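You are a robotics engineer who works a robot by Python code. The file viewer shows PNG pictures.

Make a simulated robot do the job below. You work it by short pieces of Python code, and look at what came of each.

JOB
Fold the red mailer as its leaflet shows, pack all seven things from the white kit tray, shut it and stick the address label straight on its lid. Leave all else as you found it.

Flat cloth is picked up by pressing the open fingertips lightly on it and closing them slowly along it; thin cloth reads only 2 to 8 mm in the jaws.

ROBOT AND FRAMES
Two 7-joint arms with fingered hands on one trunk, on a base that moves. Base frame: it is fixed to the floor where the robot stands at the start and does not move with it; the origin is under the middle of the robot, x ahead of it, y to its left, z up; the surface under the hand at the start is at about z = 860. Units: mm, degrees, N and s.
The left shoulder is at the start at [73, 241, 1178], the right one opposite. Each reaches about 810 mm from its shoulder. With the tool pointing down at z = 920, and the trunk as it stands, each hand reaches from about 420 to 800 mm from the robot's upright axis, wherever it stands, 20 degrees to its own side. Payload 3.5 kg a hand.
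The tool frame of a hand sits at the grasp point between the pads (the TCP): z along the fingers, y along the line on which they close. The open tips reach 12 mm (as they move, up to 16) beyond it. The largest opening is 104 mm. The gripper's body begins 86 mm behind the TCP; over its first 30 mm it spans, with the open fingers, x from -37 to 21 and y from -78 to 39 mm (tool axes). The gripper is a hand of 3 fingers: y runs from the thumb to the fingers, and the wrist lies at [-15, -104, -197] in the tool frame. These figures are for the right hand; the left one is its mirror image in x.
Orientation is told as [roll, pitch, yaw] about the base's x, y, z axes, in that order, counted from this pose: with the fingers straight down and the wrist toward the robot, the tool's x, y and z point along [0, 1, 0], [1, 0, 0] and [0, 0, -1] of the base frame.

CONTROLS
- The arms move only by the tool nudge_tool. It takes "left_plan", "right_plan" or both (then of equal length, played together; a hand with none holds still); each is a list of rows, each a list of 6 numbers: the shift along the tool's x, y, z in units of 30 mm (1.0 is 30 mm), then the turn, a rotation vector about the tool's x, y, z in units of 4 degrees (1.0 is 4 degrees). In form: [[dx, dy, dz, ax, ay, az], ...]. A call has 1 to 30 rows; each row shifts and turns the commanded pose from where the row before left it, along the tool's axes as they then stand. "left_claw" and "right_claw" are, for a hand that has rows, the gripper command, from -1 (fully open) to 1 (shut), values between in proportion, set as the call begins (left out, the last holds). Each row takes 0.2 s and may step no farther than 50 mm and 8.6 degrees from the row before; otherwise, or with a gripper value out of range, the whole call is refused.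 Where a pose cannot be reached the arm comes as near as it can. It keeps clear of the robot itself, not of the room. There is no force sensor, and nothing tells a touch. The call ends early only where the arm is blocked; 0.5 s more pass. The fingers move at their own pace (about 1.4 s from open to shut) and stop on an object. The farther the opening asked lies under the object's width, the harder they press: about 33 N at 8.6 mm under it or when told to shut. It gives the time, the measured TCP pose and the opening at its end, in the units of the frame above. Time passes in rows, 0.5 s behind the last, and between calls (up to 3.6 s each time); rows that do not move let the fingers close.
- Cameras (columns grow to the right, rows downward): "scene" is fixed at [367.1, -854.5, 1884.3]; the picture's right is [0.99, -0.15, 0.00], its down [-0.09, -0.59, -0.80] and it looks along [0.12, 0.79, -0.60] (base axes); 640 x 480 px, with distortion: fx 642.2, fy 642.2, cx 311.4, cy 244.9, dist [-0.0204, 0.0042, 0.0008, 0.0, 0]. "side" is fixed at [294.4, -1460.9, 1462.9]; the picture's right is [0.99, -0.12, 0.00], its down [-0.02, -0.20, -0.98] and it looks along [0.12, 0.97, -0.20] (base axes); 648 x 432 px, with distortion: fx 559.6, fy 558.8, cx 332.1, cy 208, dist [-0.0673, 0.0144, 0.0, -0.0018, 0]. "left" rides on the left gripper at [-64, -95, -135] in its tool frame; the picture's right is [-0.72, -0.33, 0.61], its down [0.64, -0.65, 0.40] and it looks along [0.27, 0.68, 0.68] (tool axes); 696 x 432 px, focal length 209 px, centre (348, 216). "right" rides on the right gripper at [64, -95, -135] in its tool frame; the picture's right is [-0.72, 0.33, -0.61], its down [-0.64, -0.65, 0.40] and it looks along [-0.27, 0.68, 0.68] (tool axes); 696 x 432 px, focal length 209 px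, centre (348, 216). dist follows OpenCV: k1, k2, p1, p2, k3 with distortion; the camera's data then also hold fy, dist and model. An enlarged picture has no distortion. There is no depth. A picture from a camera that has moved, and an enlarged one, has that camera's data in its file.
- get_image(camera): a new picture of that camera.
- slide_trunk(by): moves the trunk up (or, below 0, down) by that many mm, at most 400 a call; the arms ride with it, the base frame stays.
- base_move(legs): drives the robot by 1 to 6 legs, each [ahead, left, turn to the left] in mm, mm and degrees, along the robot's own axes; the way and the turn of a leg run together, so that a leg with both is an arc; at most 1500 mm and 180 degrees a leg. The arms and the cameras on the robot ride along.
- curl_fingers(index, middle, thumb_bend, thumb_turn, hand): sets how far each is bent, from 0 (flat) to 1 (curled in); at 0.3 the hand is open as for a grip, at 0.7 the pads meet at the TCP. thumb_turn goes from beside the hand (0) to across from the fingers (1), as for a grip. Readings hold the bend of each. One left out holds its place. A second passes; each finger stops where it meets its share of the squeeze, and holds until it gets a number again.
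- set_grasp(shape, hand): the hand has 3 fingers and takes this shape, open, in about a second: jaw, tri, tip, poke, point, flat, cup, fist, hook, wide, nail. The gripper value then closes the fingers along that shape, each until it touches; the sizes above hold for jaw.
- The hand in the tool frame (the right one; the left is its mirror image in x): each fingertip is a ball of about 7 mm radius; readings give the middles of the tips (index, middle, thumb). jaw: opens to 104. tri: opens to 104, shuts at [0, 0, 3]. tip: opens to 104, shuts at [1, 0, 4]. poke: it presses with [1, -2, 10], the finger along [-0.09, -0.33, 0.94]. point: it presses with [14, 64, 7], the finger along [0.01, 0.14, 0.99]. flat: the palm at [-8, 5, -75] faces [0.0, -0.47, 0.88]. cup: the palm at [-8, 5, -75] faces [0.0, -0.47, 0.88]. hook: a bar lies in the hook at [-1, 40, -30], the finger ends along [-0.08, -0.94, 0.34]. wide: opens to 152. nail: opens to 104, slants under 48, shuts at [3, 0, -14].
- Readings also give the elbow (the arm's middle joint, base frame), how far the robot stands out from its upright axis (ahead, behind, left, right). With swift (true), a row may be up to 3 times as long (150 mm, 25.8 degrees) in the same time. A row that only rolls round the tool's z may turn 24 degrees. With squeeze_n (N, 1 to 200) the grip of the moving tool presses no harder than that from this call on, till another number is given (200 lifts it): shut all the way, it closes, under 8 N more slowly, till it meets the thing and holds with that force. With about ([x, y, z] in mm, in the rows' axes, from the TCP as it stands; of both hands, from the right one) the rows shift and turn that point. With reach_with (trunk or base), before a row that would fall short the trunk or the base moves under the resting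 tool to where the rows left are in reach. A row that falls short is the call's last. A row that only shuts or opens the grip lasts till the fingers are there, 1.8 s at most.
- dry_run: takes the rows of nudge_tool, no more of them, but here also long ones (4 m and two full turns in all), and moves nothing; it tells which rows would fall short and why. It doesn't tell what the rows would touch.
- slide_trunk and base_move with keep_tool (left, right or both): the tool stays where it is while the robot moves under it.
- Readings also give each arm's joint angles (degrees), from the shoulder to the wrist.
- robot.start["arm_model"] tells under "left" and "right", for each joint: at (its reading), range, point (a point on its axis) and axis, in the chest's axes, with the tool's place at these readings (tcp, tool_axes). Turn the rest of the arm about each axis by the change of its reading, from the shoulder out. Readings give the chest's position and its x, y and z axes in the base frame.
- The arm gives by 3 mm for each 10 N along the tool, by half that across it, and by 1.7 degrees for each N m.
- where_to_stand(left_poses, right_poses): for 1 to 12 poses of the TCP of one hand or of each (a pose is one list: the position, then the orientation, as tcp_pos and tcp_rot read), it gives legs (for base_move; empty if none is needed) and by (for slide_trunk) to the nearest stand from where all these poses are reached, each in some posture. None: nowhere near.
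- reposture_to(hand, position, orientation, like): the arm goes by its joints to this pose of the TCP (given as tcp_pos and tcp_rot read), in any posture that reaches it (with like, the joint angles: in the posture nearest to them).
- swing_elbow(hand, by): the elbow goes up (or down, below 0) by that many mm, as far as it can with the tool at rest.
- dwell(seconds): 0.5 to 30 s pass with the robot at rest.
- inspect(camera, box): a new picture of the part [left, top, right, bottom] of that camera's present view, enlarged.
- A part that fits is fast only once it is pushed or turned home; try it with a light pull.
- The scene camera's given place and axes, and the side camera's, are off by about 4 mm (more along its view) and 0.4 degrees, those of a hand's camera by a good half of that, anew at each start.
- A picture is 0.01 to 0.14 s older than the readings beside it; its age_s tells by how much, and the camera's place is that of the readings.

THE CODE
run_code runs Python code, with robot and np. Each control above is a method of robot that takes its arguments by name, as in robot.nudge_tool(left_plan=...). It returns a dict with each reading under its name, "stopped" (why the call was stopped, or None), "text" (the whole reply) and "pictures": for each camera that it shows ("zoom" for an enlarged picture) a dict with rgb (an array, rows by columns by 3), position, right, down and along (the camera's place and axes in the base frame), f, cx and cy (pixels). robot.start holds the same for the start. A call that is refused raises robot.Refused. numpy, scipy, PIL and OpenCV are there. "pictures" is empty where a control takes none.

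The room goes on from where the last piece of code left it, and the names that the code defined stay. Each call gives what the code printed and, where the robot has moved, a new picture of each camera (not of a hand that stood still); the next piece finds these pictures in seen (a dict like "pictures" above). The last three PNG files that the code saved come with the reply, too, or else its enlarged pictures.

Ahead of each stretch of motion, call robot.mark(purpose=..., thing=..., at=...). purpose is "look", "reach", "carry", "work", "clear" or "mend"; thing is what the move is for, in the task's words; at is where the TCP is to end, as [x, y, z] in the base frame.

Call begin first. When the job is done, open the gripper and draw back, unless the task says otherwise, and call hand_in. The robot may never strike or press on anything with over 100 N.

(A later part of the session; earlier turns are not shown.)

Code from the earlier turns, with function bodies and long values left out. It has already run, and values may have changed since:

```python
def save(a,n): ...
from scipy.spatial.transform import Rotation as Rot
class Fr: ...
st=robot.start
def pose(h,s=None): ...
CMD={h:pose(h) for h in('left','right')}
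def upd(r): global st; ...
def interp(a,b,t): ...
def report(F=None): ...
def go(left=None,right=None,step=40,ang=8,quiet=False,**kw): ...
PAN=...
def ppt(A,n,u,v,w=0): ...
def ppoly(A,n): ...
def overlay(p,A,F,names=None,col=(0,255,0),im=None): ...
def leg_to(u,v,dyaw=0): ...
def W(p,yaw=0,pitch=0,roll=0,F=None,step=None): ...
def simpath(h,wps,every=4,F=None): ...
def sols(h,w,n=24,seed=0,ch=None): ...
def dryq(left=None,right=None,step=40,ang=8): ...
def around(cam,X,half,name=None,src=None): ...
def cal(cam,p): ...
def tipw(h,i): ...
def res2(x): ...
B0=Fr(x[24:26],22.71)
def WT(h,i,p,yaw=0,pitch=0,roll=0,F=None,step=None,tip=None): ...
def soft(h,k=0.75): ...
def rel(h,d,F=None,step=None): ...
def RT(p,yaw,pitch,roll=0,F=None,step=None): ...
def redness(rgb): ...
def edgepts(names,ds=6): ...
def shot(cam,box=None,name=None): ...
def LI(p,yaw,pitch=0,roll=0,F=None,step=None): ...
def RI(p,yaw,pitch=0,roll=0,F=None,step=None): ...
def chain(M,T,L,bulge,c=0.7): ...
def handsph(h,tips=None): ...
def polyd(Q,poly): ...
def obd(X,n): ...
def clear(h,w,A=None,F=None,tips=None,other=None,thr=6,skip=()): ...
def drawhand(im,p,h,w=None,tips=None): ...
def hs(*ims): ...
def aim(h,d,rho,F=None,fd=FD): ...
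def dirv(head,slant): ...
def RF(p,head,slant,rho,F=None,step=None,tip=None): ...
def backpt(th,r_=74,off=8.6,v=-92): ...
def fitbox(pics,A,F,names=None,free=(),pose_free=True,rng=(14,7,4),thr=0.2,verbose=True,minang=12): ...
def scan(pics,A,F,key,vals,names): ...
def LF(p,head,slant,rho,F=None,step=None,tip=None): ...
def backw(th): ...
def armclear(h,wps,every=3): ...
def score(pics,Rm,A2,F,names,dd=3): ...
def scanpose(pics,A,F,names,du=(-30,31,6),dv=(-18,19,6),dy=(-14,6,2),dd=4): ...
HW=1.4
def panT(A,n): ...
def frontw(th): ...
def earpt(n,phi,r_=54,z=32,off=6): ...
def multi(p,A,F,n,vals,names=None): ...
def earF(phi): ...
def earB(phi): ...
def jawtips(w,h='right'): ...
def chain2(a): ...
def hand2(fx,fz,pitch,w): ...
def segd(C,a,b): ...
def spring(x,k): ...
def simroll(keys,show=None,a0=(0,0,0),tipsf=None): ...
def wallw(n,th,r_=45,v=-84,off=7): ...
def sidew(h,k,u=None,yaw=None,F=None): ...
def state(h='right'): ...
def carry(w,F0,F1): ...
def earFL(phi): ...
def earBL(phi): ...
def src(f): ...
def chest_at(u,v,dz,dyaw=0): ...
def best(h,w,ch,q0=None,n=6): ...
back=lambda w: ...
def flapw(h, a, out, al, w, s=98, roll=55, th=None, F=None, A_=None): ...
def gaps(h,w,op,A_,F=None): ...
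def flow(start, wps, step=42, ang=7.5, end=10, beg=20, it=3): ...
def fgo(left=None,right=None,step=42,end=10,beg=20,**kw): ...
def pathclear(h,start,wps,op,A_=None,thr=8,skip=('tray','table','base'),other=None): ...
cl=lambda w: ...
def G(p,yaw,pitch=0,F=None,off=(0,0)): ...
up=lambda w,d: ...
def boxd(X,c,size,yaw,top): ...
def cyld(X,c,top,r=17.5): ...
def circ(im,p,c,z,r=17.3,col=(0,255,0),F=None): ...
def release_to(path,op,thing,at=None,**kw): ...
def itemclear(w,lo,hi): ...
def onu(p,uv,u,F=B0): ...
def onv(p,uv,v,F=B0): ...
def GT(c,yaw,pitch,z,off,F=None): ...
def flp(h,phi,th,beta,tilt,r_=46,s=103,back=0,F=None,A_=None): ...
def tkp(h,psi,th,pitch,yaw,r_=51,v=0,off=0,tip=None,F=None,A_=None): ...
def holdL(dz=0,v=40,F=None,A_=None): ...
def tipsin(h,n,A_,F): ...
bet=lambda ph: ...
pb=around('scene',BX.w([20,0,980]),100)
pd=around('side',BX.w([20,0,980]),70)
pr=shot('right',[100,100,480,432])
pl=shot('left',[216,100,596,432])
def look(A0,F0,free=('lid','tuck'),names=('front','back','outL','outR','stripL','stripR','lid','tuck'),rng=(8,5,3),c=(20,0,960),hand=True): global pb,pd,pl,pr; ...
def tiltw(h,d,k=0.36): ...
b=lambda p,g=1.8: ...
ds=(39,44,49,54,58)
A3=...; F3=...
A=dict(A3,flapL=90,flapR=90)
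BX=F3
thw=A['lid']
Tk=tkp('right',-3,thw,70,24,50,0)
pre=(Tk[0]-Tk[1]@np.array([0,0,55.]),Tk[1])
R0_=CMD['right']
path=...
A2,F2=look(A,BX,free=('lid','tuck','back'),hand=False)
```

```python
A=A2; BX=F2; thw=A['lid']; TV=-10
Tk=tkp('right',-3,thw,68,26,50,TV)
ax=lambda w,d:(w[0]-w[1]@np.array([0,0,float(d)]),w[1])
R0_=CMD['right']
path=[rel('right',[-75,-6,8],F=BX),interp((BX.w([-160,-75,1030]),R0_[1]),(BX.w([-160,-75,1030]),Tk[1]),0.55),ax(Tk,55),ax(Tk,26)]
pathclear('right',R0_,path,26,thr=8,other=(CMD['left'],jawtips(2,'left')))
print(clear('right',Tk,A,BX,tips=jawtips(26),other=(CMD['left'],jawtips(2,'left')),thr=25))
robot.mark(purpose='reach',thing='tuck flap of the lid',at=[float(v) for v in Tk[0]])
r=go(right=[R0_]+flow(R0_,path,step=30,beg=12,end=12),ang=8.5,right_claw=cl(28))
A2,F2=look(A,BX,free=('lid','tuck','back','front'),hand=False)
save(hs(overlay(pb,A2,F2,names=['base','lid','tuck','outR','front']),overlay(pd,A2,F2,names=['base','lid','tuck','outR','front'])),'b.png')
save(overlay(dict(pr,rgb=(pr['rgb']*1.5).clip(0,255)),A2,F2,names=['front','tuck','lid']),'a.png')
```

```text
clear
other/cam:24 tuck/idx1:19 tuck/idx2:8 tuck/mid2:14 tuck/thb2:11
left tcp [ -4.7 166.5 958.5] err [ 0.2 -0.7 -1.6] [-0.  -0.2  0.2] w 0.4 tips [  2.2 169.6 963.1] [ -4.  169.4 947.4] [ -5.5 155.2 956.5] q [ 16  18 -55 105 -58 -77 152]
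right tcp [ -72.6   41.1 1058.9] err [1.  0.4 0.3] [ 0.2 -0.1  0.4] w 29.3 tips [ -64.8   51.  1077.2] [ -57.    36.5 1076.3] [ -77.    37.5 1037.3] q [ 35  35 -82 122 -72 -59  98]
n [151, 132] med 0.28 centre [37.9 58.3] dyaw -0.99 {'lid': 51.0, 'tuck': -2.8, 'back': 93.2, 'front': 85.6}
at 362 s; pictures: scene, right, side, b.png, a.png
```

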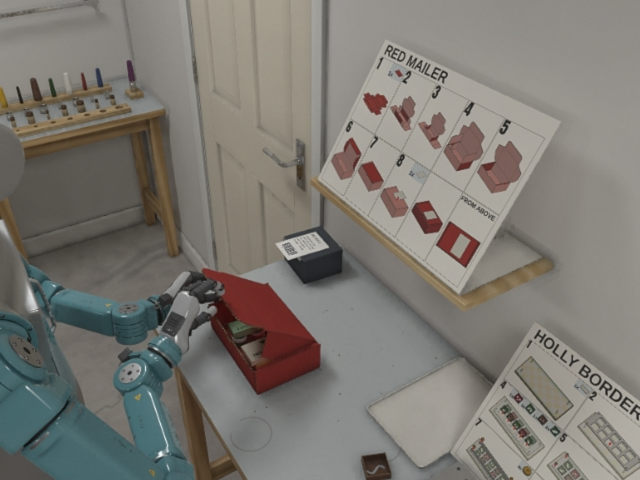

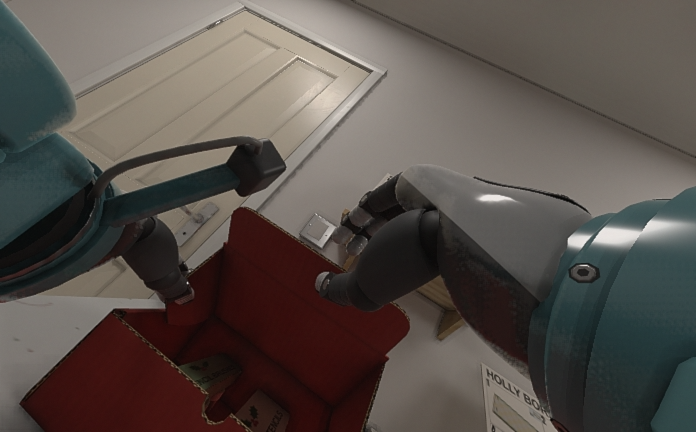

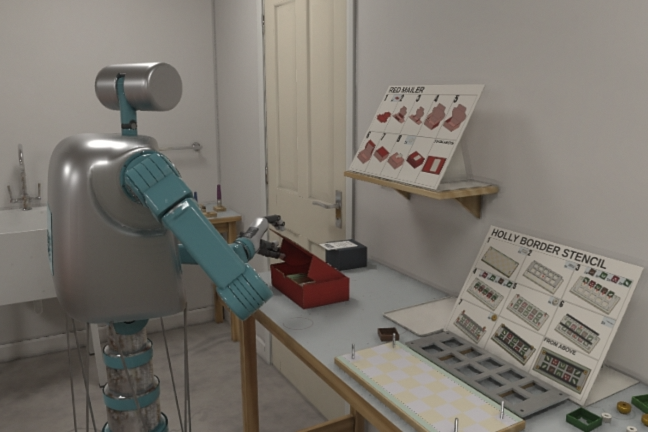

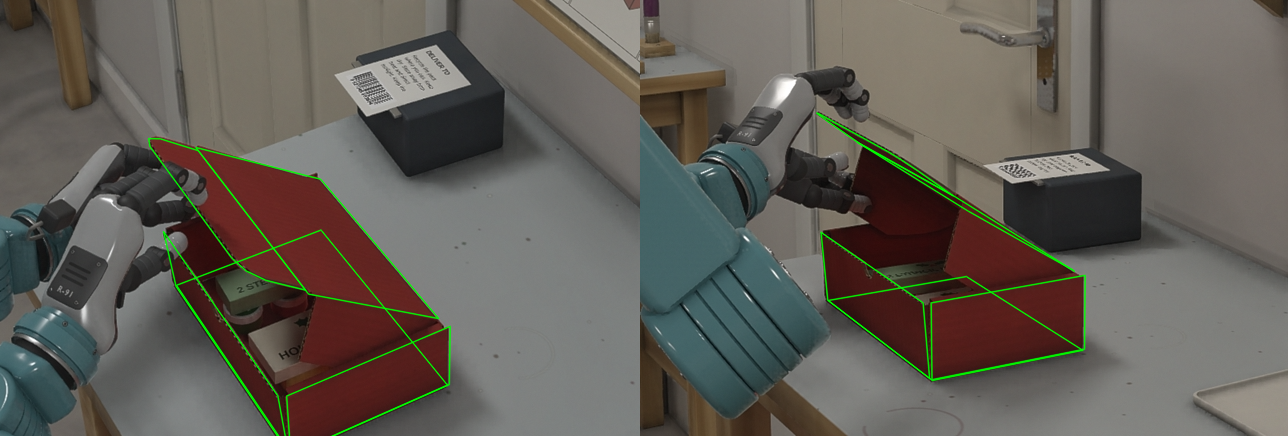

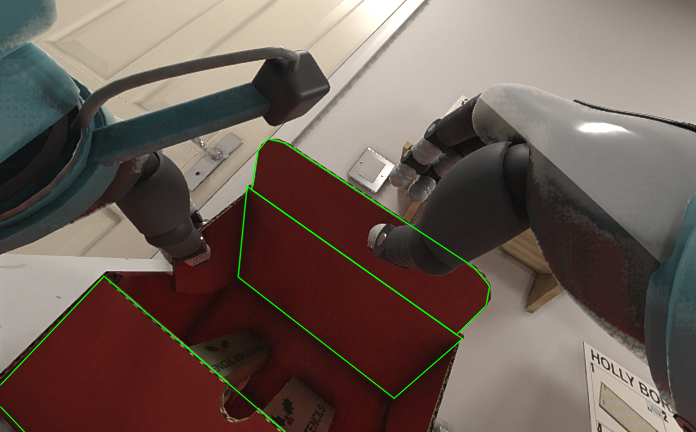

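```python
A=A2; BX=F2; thw=A['lid']
Tk=tkp('right',-3,thw,68,26,51,TV)
r=go(right=[Tk],step=9,quiet=True)
r=go(right=[Tk],right_claw=1.0,squeeze_n=14)
print(tipsin('right','tuck',A,BX))
Ah=dict(A,back=91,lid=53.2)
edge=ppt(Ah,'back',143.5,0,0); print(edge)
X0,r0,nm0=handsph('left',jawtips(0,'left')); res=[]
Rc=CMD['left'][1]; q0=np.array([40,30,-40,70,40,-50,30.])
pans=[(n,*panT(Ah,n)) for n in('lid','back','tuck','flapL','stripL','outL')]
for v in (45,75):
  for yaw in range(-100,61,20):
    for pitch in range(-30,41,10):
      for roll in range(-60,41,20):
        for i in (0,1):
            w=WT('left',0,edge+[8.4*np.cos(np.radians(30)),v,8.4*np.sin(np.radians(30))],yaw,pitch,roll,BX,tip=jawtips(0,'left')[i])
            Xb=BX.l(X0@w[1].T+w[0]); d=np.min([polyd((Xb-t)@R,PAN[n][3])-1.4-r0 for n,R,t in pans],0)
            tipm=np.array([s in('idx2','mid2','thb2') for s in nm0])
            if d[tipm].min()<-1 or d[~tipm].min()<5: continue
            wr=w[0]+w[1]@np.array([15,-104,-197]); dist=np.linalg.norm(B0.l(wr)-[-456,286,1281])
            if dist>565: continue
            res.append((np.degrees(np.linalg.norm(Rot.from_matrix(Rc.T@w[1]).as_rotvec())).round(),v,yaw,pitch,roll,i,round(dist),round(d[~tipm].min())))
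res.sort(); print(*res[:14],sep='\n')
```

```text
left tcp [ -4.6 166.5 958.4] err [ 0.3 -0.7 -1.7] [-0.  -0.2  0.2] w 0.4 tips [  2.3 169.5 963. ] [ -3.9 169.4 947.3] [ -5.4 155.2 956.4] q [ 16  18 -55 105 -58 -77 152]
right tcp [ -52.    48.5 1051.4] err [-1.1  0.1  0.4] [ 0.2 -0.   0.1] w 1.7 tips [ -49.1   56.7 1057.9] [ -42.9   41.4 1053.9] [ -53.3   47.7 1043.7] q [ 37  32 -81 116 -72 -57 101]
[array([57.2, -3.1, -5.9]), array([ 49.6, -18.2,  -6.8]), array([ 51.5, -12.2,   7.8])]
[ 74.7   0.  931.7]
(np.float64(43.0), 45, 60, -20, -40, 1, 485, 7)
(np.float64(43.0), 75, 60, -30, -60, 1, 472, 5)
(np.float64(43.0), 75, 60, -20, -40, 1, 477, 7)
(np.float64(48.0), 75, 40, -10, -40, 1, 475, 7)
(np.float64(49.0), 45, 60, 10, -20, 1, 554, 8)
(np.float64(49.0), 75, 60, 10, -20, 1, 540, 8)
(np.float64(50.0), 45, 60, 0, -20, 1, 541, 10)
(np.float64(50.0), 75, 60, 0, -20, 1, 529, 10)
(np.float64(51.0), 45, 60, -30, -40, 1, 492, 8)
(np.float64(51.0), 75, 60, -30, -40, 1, 487, 8)
(np.float64(54.0), 45, 60, -10, -20, 1, 534, 9)
(np.float64(54.0), 75, 60, -10, -20, 1, 524, 9)
(np.float64(57.0), 45, 40, -20, -40, 1, 496, 10)
(np.float64(57.0), 75, 40, -20, -40, 1, 491, 10)
at 365 s; pictures: scene, right, side
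```

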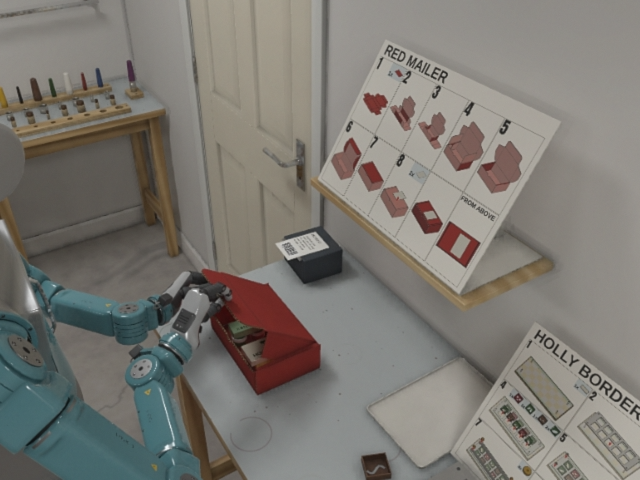

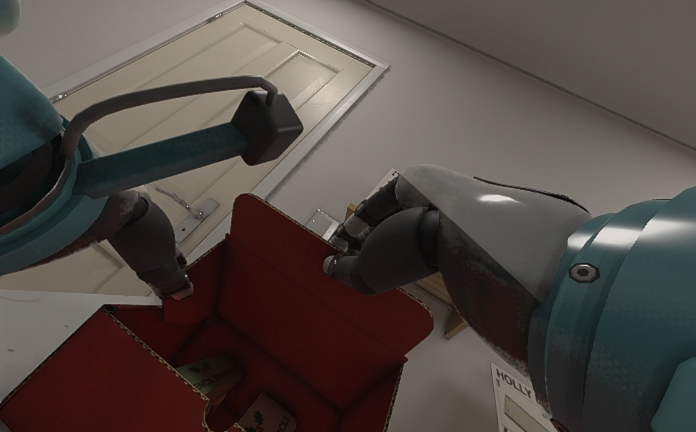

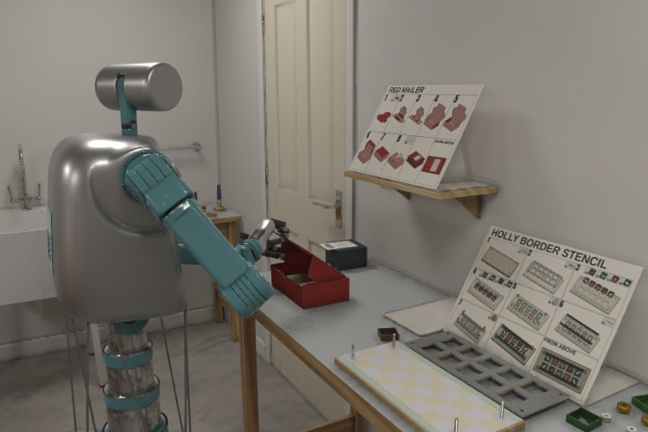

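```python
def holdw(A_,F,v=42,e=20,yaw=40,pitch=-20,roll=-38,gap=0):
    ed=ppt(A_,'back',143.5,0,0); d=8.4+gap
    return WT('left',0,ed+[d*np.cos(np.radians(e)),v,d*np.sin(np.radians(e))],yaw,pitch,roll,F,tip=jawtips(0,'left')[1])
Hd=holdw(A,BX,gap=2)
L0=CMD['left']
Lp1=[rel('left',[-42,3,10],F=BX),(BX.w([-75,190,1000]),interp(L0,Hd,0.3)[1]),(BX.w([30,170,1020]),interp(L0,Hd,0.8)[1])]
Lp2=[(Hd[0]+BX.R@np.array([14,25,45]),Hd[1]),(Hd[0]+BX.R@np.array([8,0,12]),Hd[1]),Hd]
oth=(CMD['right'],jawtips(2))
pathclear('left',L0,Lp1+Lp2,20,thr=6,other=oth)
print(clear('left',Hd,A,BX,tips=jawtips(0,'left'),other=oth,thr=14))
print(dryq(left=flow(L0,Lp1+Lp2),ang=8.5)); print(simpath('left',flow(L0,Lp1+Lp2),5))
pit=lambda ps:np.interp(ps,[-3,20,60],[68,72,88])
TK=[tkp('right',ps,thw+ps*0.05,pit(ps),np.interp(ps,[0,60],[26,14]),51,TV) for ps in (6,15,24,33,42,51,60)]
for ps,w in zip((6,15,24,33,42,51,60),TK): print(ps,BX.l(w[0]).round(),clear('right',w,dict(A,tuck=ps,lid=thw+ps*0.05),BX,tips=jawtips(2),other=(Hd,jawtips(0,'left')),thr=10))
print(dryq(right=TK)); print(simpath('right',TK,3))
```

```text
[-19. 168. 963.] flapL/thb2:6
   [119.  92. 947.] lid/thb2:1
back/mid2:2 back/thb2:6 lid/mid2:2 lid/thb1:12 lid/thb2:4
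every row is in reach
True
  0 e 0 m 24 [ 11  18 -52 109 -60 -75 148] elb [-410.  360.  988.] wr [-242.  136. 1003.]
  5 e 0 m 23 [ 21  37 -29 121   8 -66 106] elb [-365.  459. 1048.] wr [-159.  289. 1130.]
  10 e 0 m 38 [ 53  15 -44  73  33 -63  81] elb [-223.  347. 1100.] wr [  13.  203. 1144.]
  13 e 0 m 37 [ 51  14 -46  72  31 -59  84] elb [-231.  340. 1087.] wr [   2.  187. 1112.]
(np.float64(4.4680401498676687e-13), np.float64(15.531105271427919))
6 [ -94.  -11. 1044.] tuck/idx2:-2 tuck/mid2:2 tuck/thb2:0
15 [ -98.  -11. 1035.] tuck/idx2:-2 tuck/mid2:1 tuck/thb2:0
24 [-102.  -11. 1026.] tuck/idx2:-1 tuck/mid2:1 tuck/thb1:9 tuck/thb2:0
33 [-103.  -11. 1016.] tuck/idx2:-1 tuck/mid2:0 tuck/thb1:8 tuck/thb2:0
42 [-104.  -11. 1007.] tuck/idx2:-1 tuck/mid2:-1 tuck/thb1:8 tuck/thb2:-1
51 [-103.  -11.  997.] tuck/idx2:-1 tuck/mid2:-2 tuck/thb1:7 tuck/thb2:-1
60 [-101.  -11.  988.] tuck/idx2:-1 tuck/mid2:-3 tuck/thb1:6 tuck/thb2:-2
every row is in reach
True
  0 e 0 m 30 [ 34  31 -81 114 -76 -58 103] elb [-319. -325. 1045.] wr [-253.  -55. 1015.]
  3 e 0 m 41 [ 28  25 -80 103 -94 -65 111] elb [-341. -296. 1019.] wr [-265.  -33.  958.]
  6 e 0 m 37 [  26   16  -82   82 -108  -78  123] elb [-343. -251. 1005.] wr [-255.  -11.  891.]
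(np.float64(6.068015933508307e-13), np.float64(29.519180959584304))
at 365 s; pictures: scene, side
```

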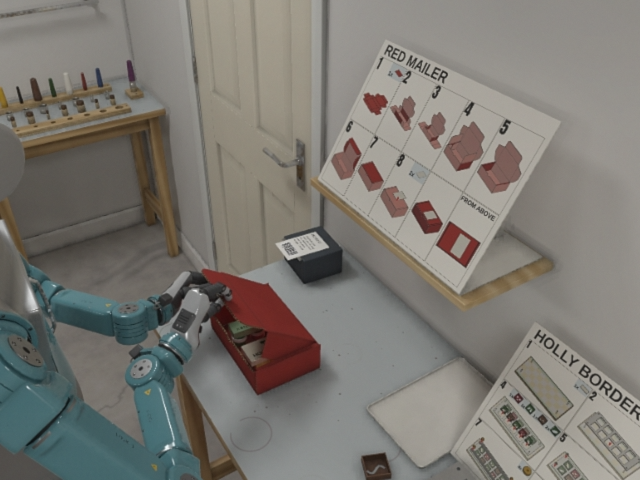

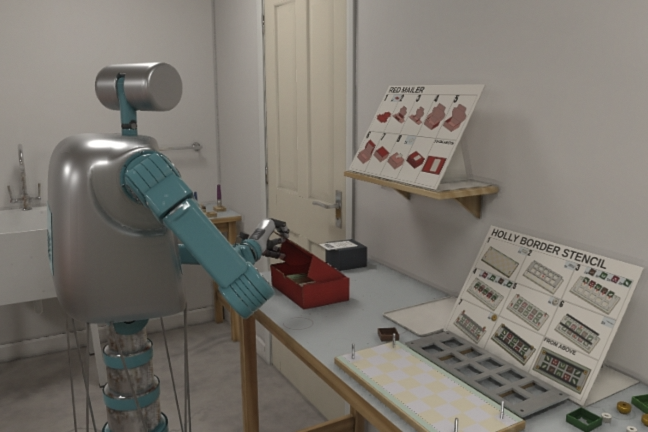

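```python
Hd=holdw(dict(A,back=90.3),BX,gap=0,e=18)
Lp2=[(Hd[0]+BX.R@np.array([14,25,45]),Hd[1]),(Hd[0]+BX.R@np.array([6,0,12]),Hd[1]),Hd]
fl=flow(L0,Lp1+Lp2,step=34,beg=10,end=7); k=next(i for i,w in enumerate(fl) if BX.l(w[0])[0]>-25 and i>4); print(k,len(fl))
robot.mark(purpose='reach',thing='back edge of the mailer, to steady it',at=[float(v) for v in Hd[0]])
r=go(left=[L0]+fl[:k],ang=8.5,left_claw=cl(22),quiet=True)
if not r['stopped']: r=go(left=fl[k:],ang=8.5,left_claw=1.0,squeeze_n=200)
A2,F2=look(A,BX,free=('lid','tuck','back','front'),hand=False)
save(hs(overlay(pb,A2,F2,names=['base','lid','tuck','outR','front']),overlay(pd,A2,F2,names=['base','lid','tuck','outR','front'])),'b.png')
print([F2.l(tipw('left',i)).round(1) for i in range(3)],ppt(A2,'back',143.5,0,0))
save(around('scene',F2.w([75,42,935]),25)['rgb'],'a.png')
```

```text
6 16
left tcp [123.5  91.3 945.4] err [ 2.6 -0.2 -0.5] [-0.1  0.1  0.3] w 0.3 tips [128.7  85.5 947.4] [122.4  96.8 938.1] [125.8  93.4 944.1] q [ 56  17 -57  71  36 -55  90]
right tcp [ -52.3   48.5 1051.8] err [-1.4  0.2  0.8] [ 0.2 -0.   0.1] w 1.4 tips [ -49.8   55.3 1057.3] [ -43.2   40.1 1052.8] [ -53.5   47.6 1044.1] q [ 37  32 -81 116 -72 -57 101]
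n [147, 127] med 0.31 centre [36.8 57.2] dyaw -1.24 {'lid': 50.7, 'tuck': -1.2, 'back': 93.1, 'front': 85.7}
[array([ 91.3,  30.3, 947.4]), array([ 84.8,  41.4, 938.1]), array([ 88.2,  38.1, 944.1])] [ 72.2   0.  931.7]
at 370 s; pictures: scene, left, side, b.png, a.png
```

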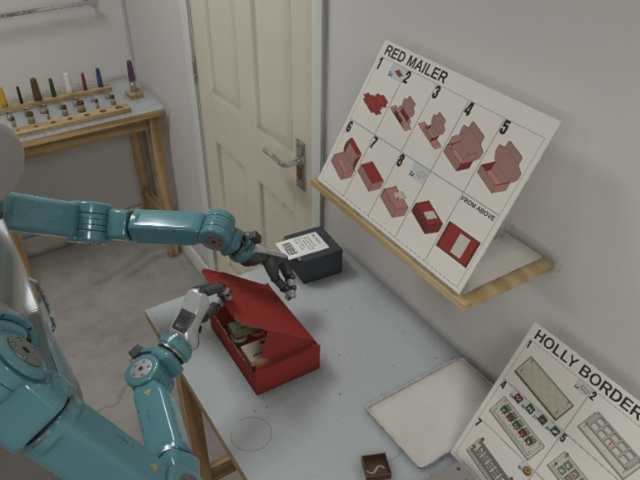

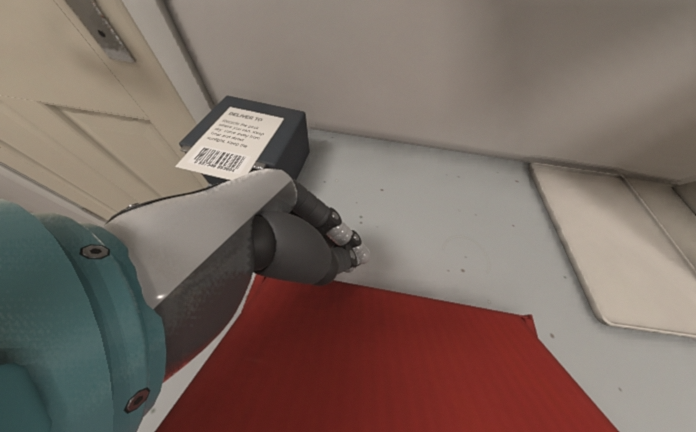

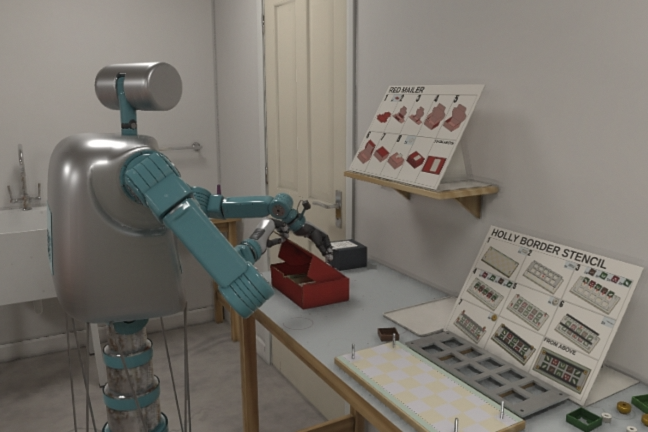

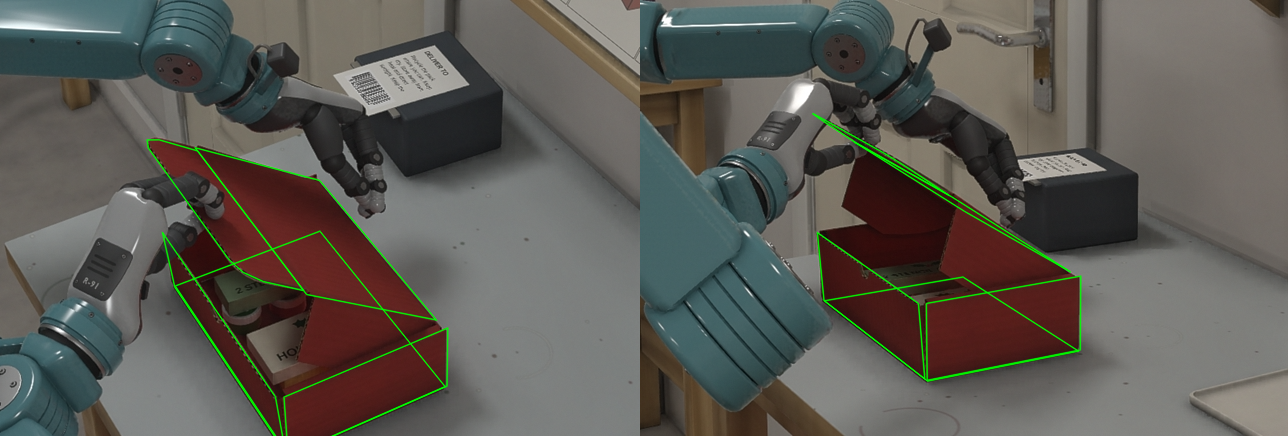

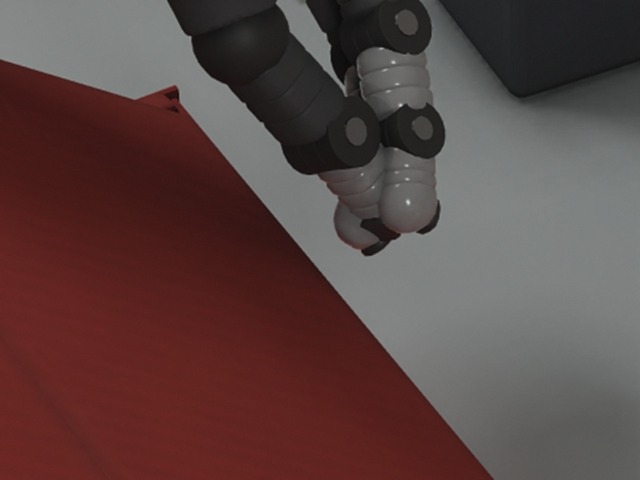

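```python
A=A2; BX=F2; thw=A['lid']
def Aat(ps):
    b=np.interp(ps,[0,25],[93,90.3]); return dict(A,back=b,lid=(A['back']+thw-b)+ps*0.05,tuck=ps)
PS=(5,13,22,31,40,50,60)
TK=[tkp('right',ps,Aat(ps)['lid'],pit(ps),np.interp(ps,[0,60],[26,14]),51.5,TV,A_=Aat(ps)) for ps in PS]
robot.mark(purpose='work',thing='tuck flap of the lid',at=[float(v) for v in TK[-1][0]])
r=go(left=[rel('left',[-1.5,0,-5],F=BX)],step=5,quiet=True)
r=go(right=TK,step=11)
A2,F2=look(Aat(58),BX,free=('lid','tuck','back','front'),hand=False,rng=(12,6,3))
save(hs(overlay(pb,A2,F2,names=['base','lid','tuck','outR','front']),overlay(pd,A2,F2,names=['base','lid','tuck','outR','front'])),'b.png')
print(tipsin('right','tuck',A2,F2),[F2.l(tipw('left',i)).round(1) for i in range(3)],ppt(A2,'back',143.5,0,0))
save(overlay(dict(pr,rgb=(pr['rgb']*1.5).clip(0,255)),A2,F2,names=['front','tuck','lid']),'a.png')
```

```text
left tcp [125.   91.7 946.3] err [5.6 0.2 5.4] [-0.1 -0.8  0.3] w 0.3 tips [128.4  86.5 948.8] [124.3  98.9 935.4] [131.   96.2 945.1] q [ 56  17 -57  71  35 -54  91]
right tcp [-65.9  49.2 991.5] err [-5.3  0.7  2.3] [ 0.4 -0.5  0.2] w 1.1 tips [-63.8  56.4 999. ] [-59.1  38.2 997.2] [-64.6  49.  985.6] q [  29   17  -86   83 -106  -81  122]
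n [134, 145] med 0.33 centre [49.6 58.5] dyaw 0.04 {'lid': 61.0, 'tuck': 38.5, 'back': 93.1, 'front': 85.9}
[array([ 51.7,  -2.1, -14.2]), array([ 47.5, -20.3, -11.4]), array([55.4, -9.5, -1.2])] [array([ 78.8,  27.9, 948.8]), array([ 74.7,  40.3, 935.4]), array([ 81.4,  37.6, 945.1])] [ 72.2   0.  931.7]
at 373 s; pictures: scene, right, side, b.png, a.png
```

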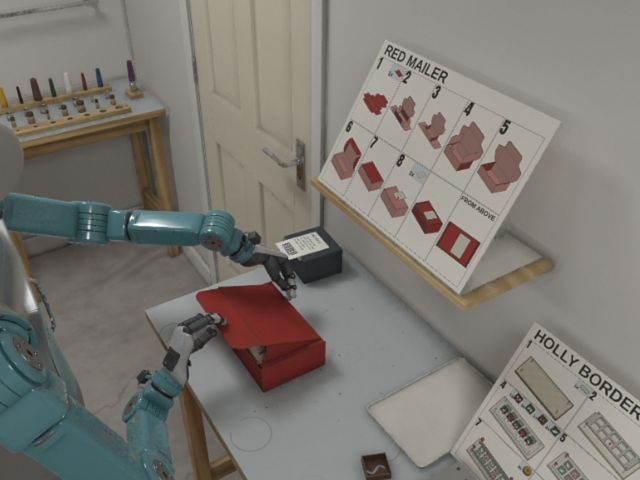

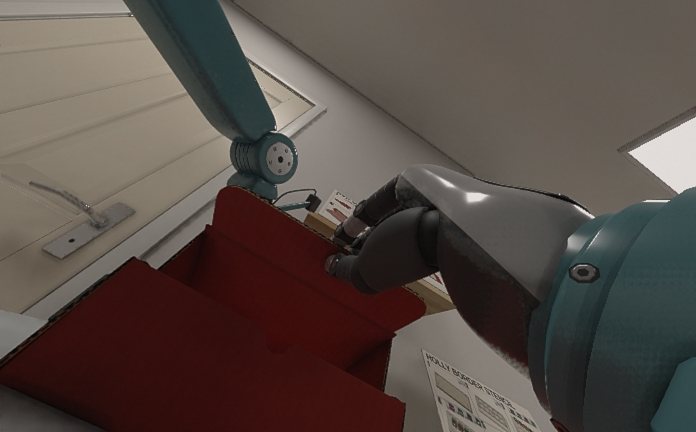

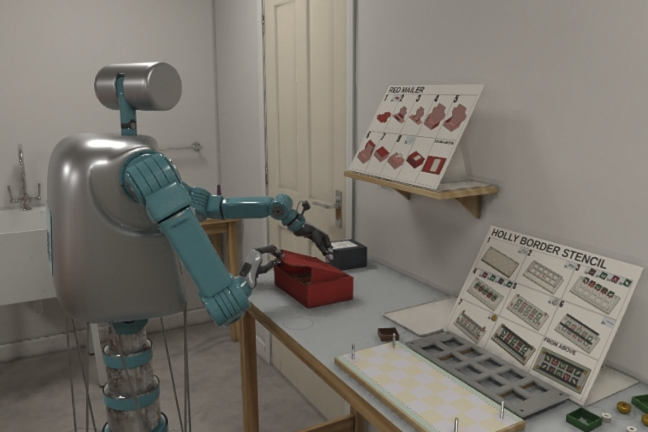

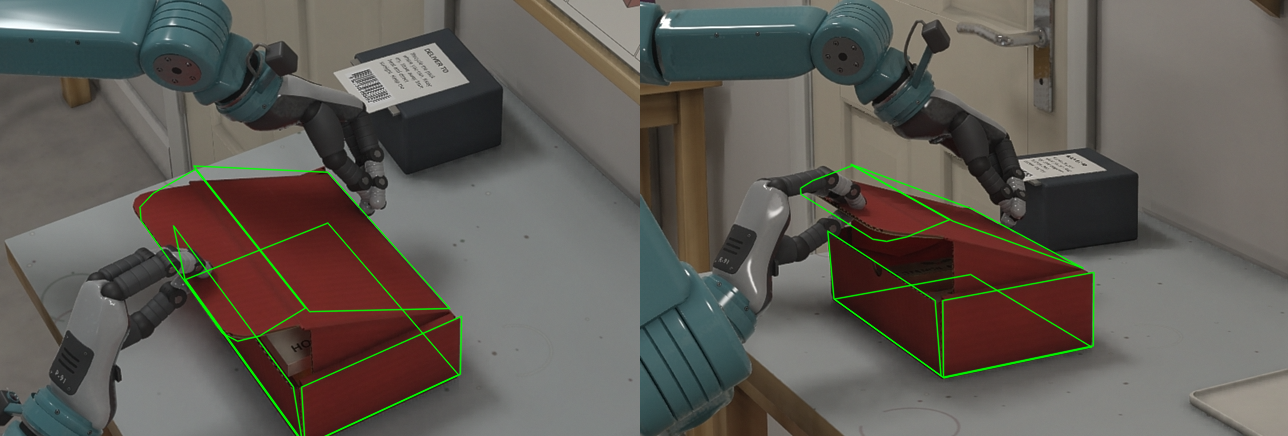

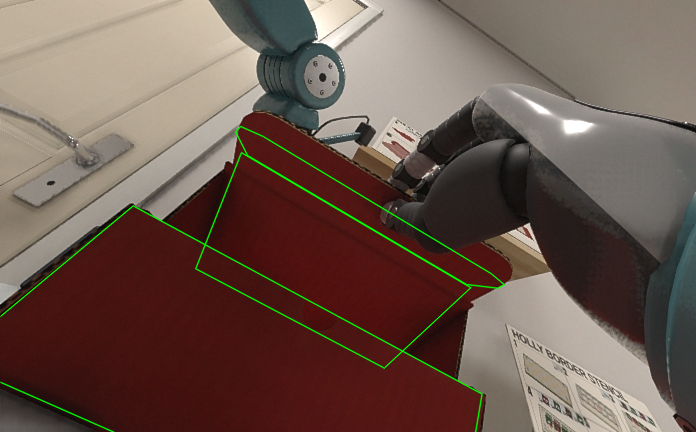

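```python
A3,F3=fitbox([pb,pd,pr],dict(A2,lid=70,tuck=18,back=91),F2,names=['front','outL','outR','stripR','lid','tuck'],free=['lid','tuck','back'],rng=(10,6,3))
save(hs(overlay(pb,A3,F3,names=['base','lid','tuck','outR','front']),overlay(pd,A3,F3,names=['base','lid','tuck','outR','front'])),'b.png')
print(tipsin('right','tuck',A3,F3),[F3.l(tipw('left',i)).round(1) for i in range(3)],ppt(A3,'back',143.5,0,0))
z1=around('scene',F3.w([75,42,935]),25); z2=around('side',F3.w([75,42,935]),20); save(hs(b(z1,1.4),b(z2,1.4)),'a.png')
save(b(shot('left',[290,210,430,320]),1.3),'c.png')
```

```text
n [175, 105, 74] med 0.31 centre [50.  58.6] dyaw -0.03 {'lid': 65.9, 'tuck': 6.1, 'back': 95.2}
[array([48.3, -2.3, -8.8]), array([ 43.3, -20.5,  -8. ]), array([46.1, -9.7,  4.6])] [array([ 78.4,  28. , 948.8]), array([ 74.3,  40.3, 935.4]), array([ 81. ,  37.6, 945.1])] [ 69.6   0.  931.5]
at 373 s; pictures: b.png, a.png, c.png
```

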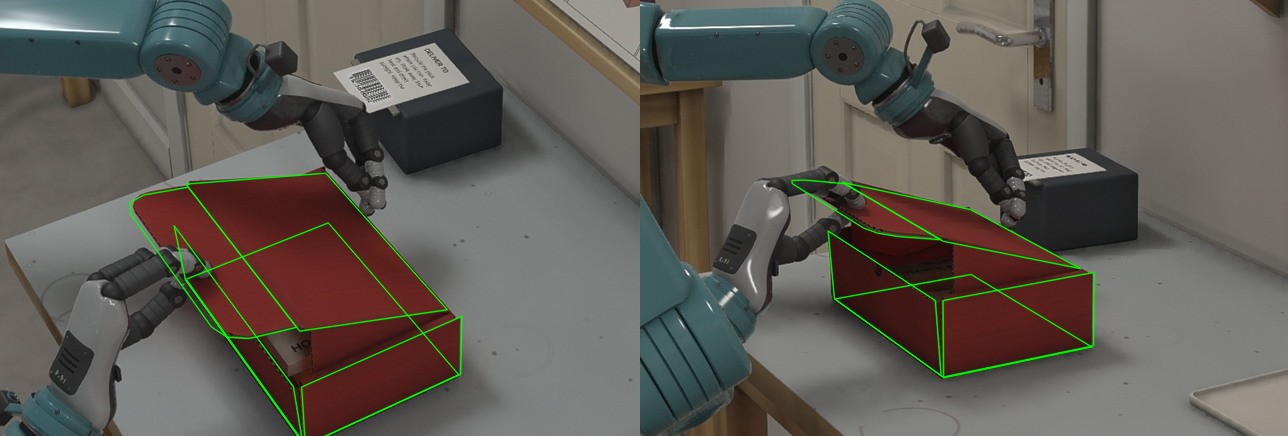

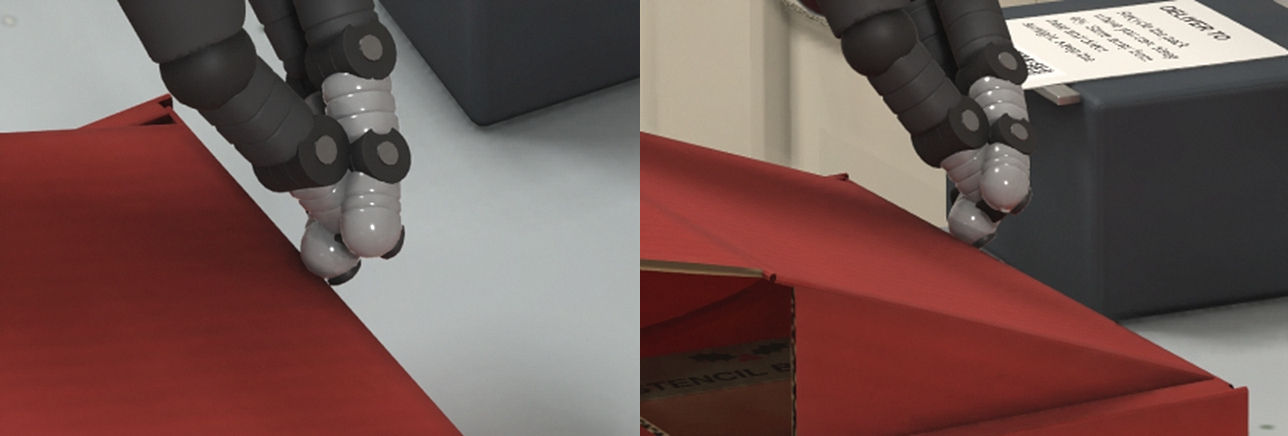

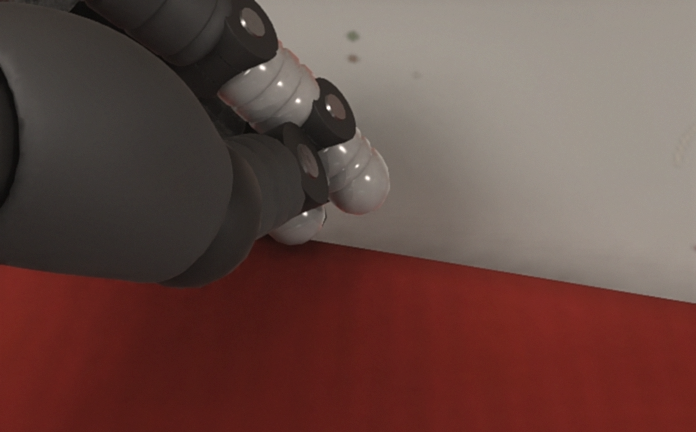

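```python
A=dict(A3,tuck=3); BX=F3; thw=A['lid']
tp=jawtips(18)[:2].mean(0)
def tkf(psi,thW,r_,pitch=60,yaw=5,v=25,off=8.4,over=0,tip=None,A_=None,F=None):
    A2=dict(A_ or A); A2.update(tuck=psi); A2['lid']=thW+90-A2['back']
    return WT('right',0,ppt(A2,'tuck',288.5+r_,v,-(off-over)),yaw,pitch,0,F or BX,tip=tp if tip is None else tip)
thW=A['lid']+A['back']-90; print(thW)
hov=tkf(3,thW,72,62,7,20,off=22)
path=[ax(CMD['right'],34),hov]
pathclear('right',CMD['right'],path,18,thr=3)
robot.mark(purpose='mend',thing='tuck flap of the lid',at=[float(v) for v in hov[0]])
r=go(right=[ax(CMD['right'],6)],step=6,quiet=True)
r=go(right=[CMD['right']]+flow(CMD['right'],path,step=16,beg=12,end=14),ang=8.5,right_claw=cl(18),squeeze_n=200,quiet=True)
b0=st['right_bend']; print(b0)
r=upd(robot.curl_fingers(thumb_bend=1.0,hand='right')); print(st['right_bend'],st['right_fingertips']); report(BX)
A2,F2=look(A,BX,free=('lid','tuck','back','front'),hand=False,rng=(10,6,3))
save(hs(overlay(pb,A2,F2,names=['base','lid','tuck','outR','front']),overlay(pd,A2,F2,names=['base','lid','tuck','outR','front'])),'b.png')
print(tipsin('right','tuck',A2,F2),[F2.l(tipw('left',i)).round(1) for i in range(3)],ppt(A2,'back',143.5,0,0))
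```

```text
71.07210190376031
   [-75.  45. 990.] tuck/idx2:2
   [-87.  45. 992.] tuck/idx2:2 tuck/mid2:2
[0.63, 0.63, 0.64, 1.0]
[0.54, 0.64, 0.85, 1.0] [[6.3, 26.4, 6.8], [-9.7, 16.1, 2.6], [7.8, 22.9, -16.2]]
left tcp [ 71.   33.4 940.8] err [ 1.6  0.5 -0.1] [0.  0.2 0.2] w 0.3 tips [ 74.4  28.2 943.2] [ 68.5  40.2 930.6] [ 79.1  40.2 938.7] q [ 56  17 -57  71  36 -55  91]
right tcp [-142.1   21.  1009.4] err [ 0.8 -0.   1. ] [ 0.  -0.2  0.1] w 6.8 tips [-124.7   29.5 1029.6] [-131.2   12.6 1022.4] [-146.7   28.3 1037.2] q [ 22  14 -78 109 -77 -73  84]
n [201, 135] med 0.33 centre [41.6 57.7] dyaw 1.39 {'lid': 63.9, 'tuck': -1.4, 'back': 93.4, 'front': 92.9}
[array([ 64.9,  33.3, -15.8]), array([68.2, 16.5, -6.4]), array([ 88.1,  32.6, -13.8])] [array([ 83.5,  27. , 943.2]), array([ 77.8,  39.2, 930.6]), array([ 88.4,  38.9, 938.7])] [ 71.8   0.  931.7]
at 380 s; pictures: scene, right, left, side, b.png
```

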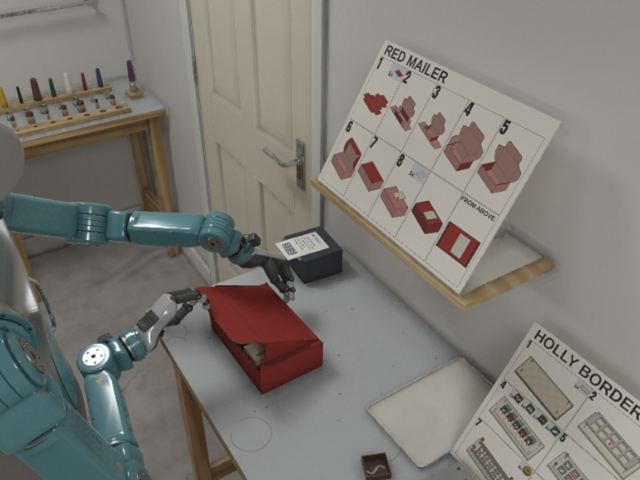

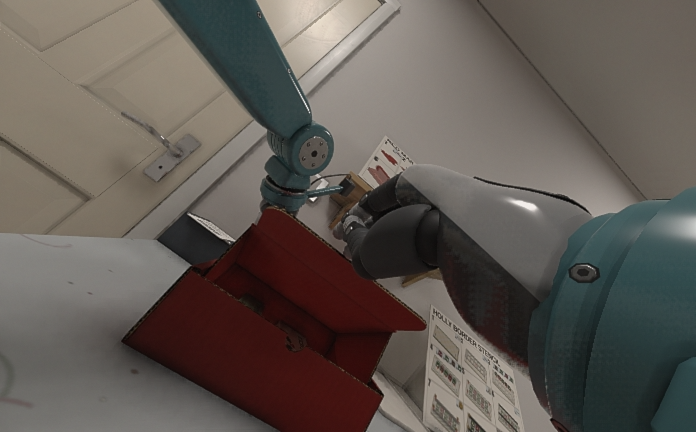

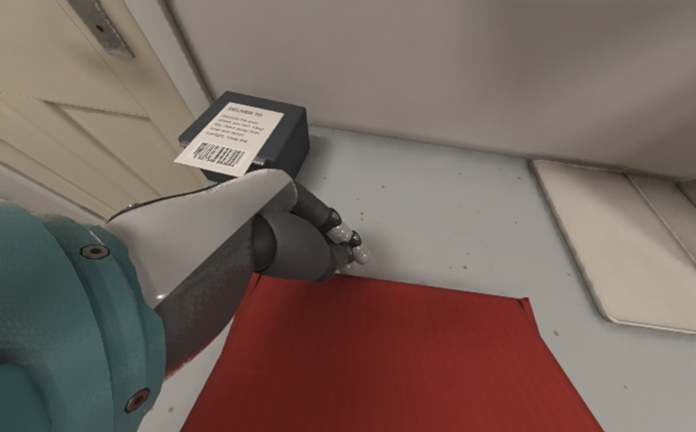

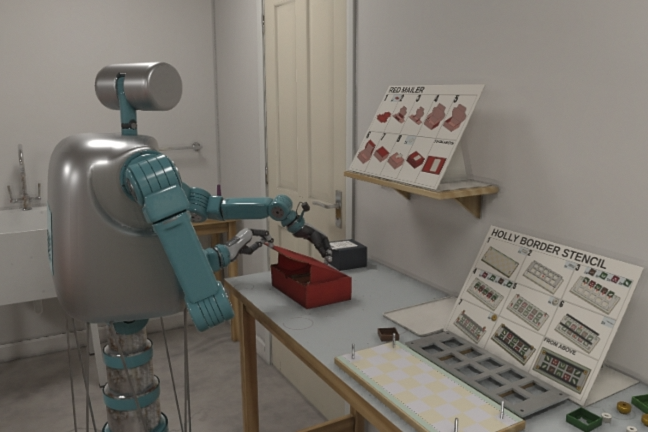

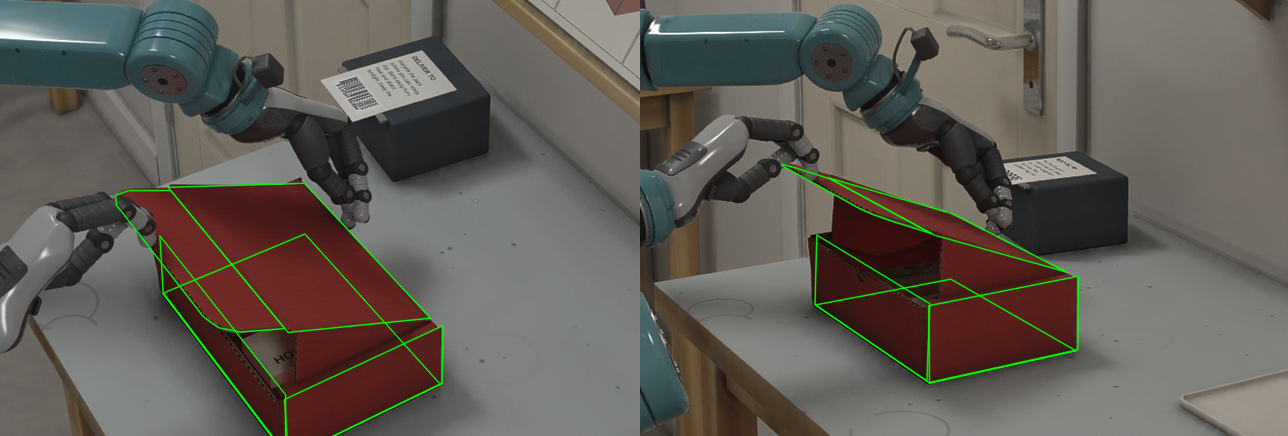

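```python
A=dict(A2,front=86); BX=F2; thW=A['lid']+A['back']-90
r=upd(robot.curl_fingers(middle=0.55,hand='right')); print(st['right_bend'],st['right_fingertips'])
tp=np.array(st['right_fingertips'][:2]).mean(0)
cur=BX.l(tipw('left',1)); tgt=np.array([62.5,38,936.5]); eL=BX.R.T@(pose('left')[0]-CMD['left'][0]); print(cur,eL)
d=tgt-cur
Lp=[rel('left',[2,0,17],F=BX),rel('left',d+[0,0,14],F=BX),rel('left',d+[0,0,7],F=BX),rel('left',d,F=BX,step=4)]
print(clear('left',Lp[2],A,BX,thr=8))
Rp=[tkf(0,thW,60,60,5,25,off=16),tkf(0,thW,55,60,5,25,off=10)]
print(clear('right',Rp[-1],A,BX,thr=8))
for ps,tw,r_ in((0,89,55),(30,88,52),(60,88,48),(85,88,45),(90,70,45),(106,62,43),(104,69,43)):
    w=tkf(ps,tw,r_,60); print(ps,tw,BX.l(w[0]+w[1]@tp).round(),clear('right',w,dict(A,tuck=ps,lid=tw+90-A['back'],front=90 if ps<95 else 86),BX,thr=6))
robot.mark(purpose='reach',thing='tuck flap of the lid, left finger holds the box down',at=[float(v) for v in Rp[-1][0]])
r=go(left=Lp,right=Rp,step=14)
print(dryq(right=[tkf(*k,60) for k in((0,89,55),(30,88,52),(60,88,48),(85,88,45),(90,70,45),(106,62,43),(104,69,43))]))
A2,F2=look(A,BX,free=('lid','tuck','back'),hand=False,rng=(8,5,3))
print(tipsin('right','tuck',A2,F2),[F2.l(tipw('left',i)).round(1) for i in range(3)],ppt(A2,'back',143.5,0,0))
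save(hs(overlay(pb,A2,F2,names=['base','lid','tuck','outR','front']),overlay(pd,A2,F2,names=['base','lid','tuck','outR','front'])),'b.png')
```

```text
[0.53, 0.55, 0.94, 0.75] [[6.3, 27.3, 5.7], [-11.0, 26.9, 2.2], [12.0, 24.8, -19.0]]
[ 77.8  39.2 930.6] [ 1.6  0.4 -0.1]
back/mid1:6 back/mid2:5 lid/mid1:5 lid/mid2:-2
tuck/idx2:0 tuck/mid2:1
0 89 [-129.   25.  945.] tuck/idx2:-1 tuck/mid2:1
30 88 [-125.   25.  921.] tuck/idx2:-1 tuck/mid2:1
60 88 [-108.   25.  901.] tuck/idx2:-1 tuck/mid2:1
85 88 [-90.  25. 893.] front/idx2:5 tuck/idx2:-1 tuck/mid1:6 tuck/mid2:1
90 70 [-90.  25. 942.] tuck/idx2:-1 tuck/mid2:1
106 62 [-76.  25. 960.] tuck/idx2:-1 tuck/mid2:1
104 69 [-80.  25. 942.] front/idx2:2 front/mid2:3 tuck/idx2:-1 tuck/mid1:6 tuck/mid2:1
left tcp [107.2  90.4 953.1] err [3.  0.5 6.3] [-0.2 -0.5  0.3] w 0.3 tips [110.4  85.4 955.2] [102.5  95.6 944. ] [115.2  97.2 951. ] q [ 55  20 -58  78  34 -57  94]
right tcp [-85.6  80.1 996.3] err [ 0.3 -0.4 -1.3] [ 0.  -0.3 -0.1] w 8.0 tips [ -67.9   86.6 1017. ] [ -67.1   70.9 1018.8] [ -89.3   88.7 1025.8] q [ 21  13 -78 107 -76 -73  84]
every row is in reach
True
n [203, 148] med 0.27 centre [42.  57.6] dyaw 1.27 {'lid': 63.8, 'tuck': -2.0, 'back': 93.6}
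[array([53.8, 31.4, -6.4]), array([54.1, 15.7, -8.3]), array([76.8, 34. , -5.6])] [array([ 69.1,  26.2, 955.2]), array([ 61.4,  36.6, 944. ]), array([ 74.1,  37.9, 951. ])] [ 71.6   0.  931.7]
at 385 s; pictures: scene, right, left, side, b.png
```

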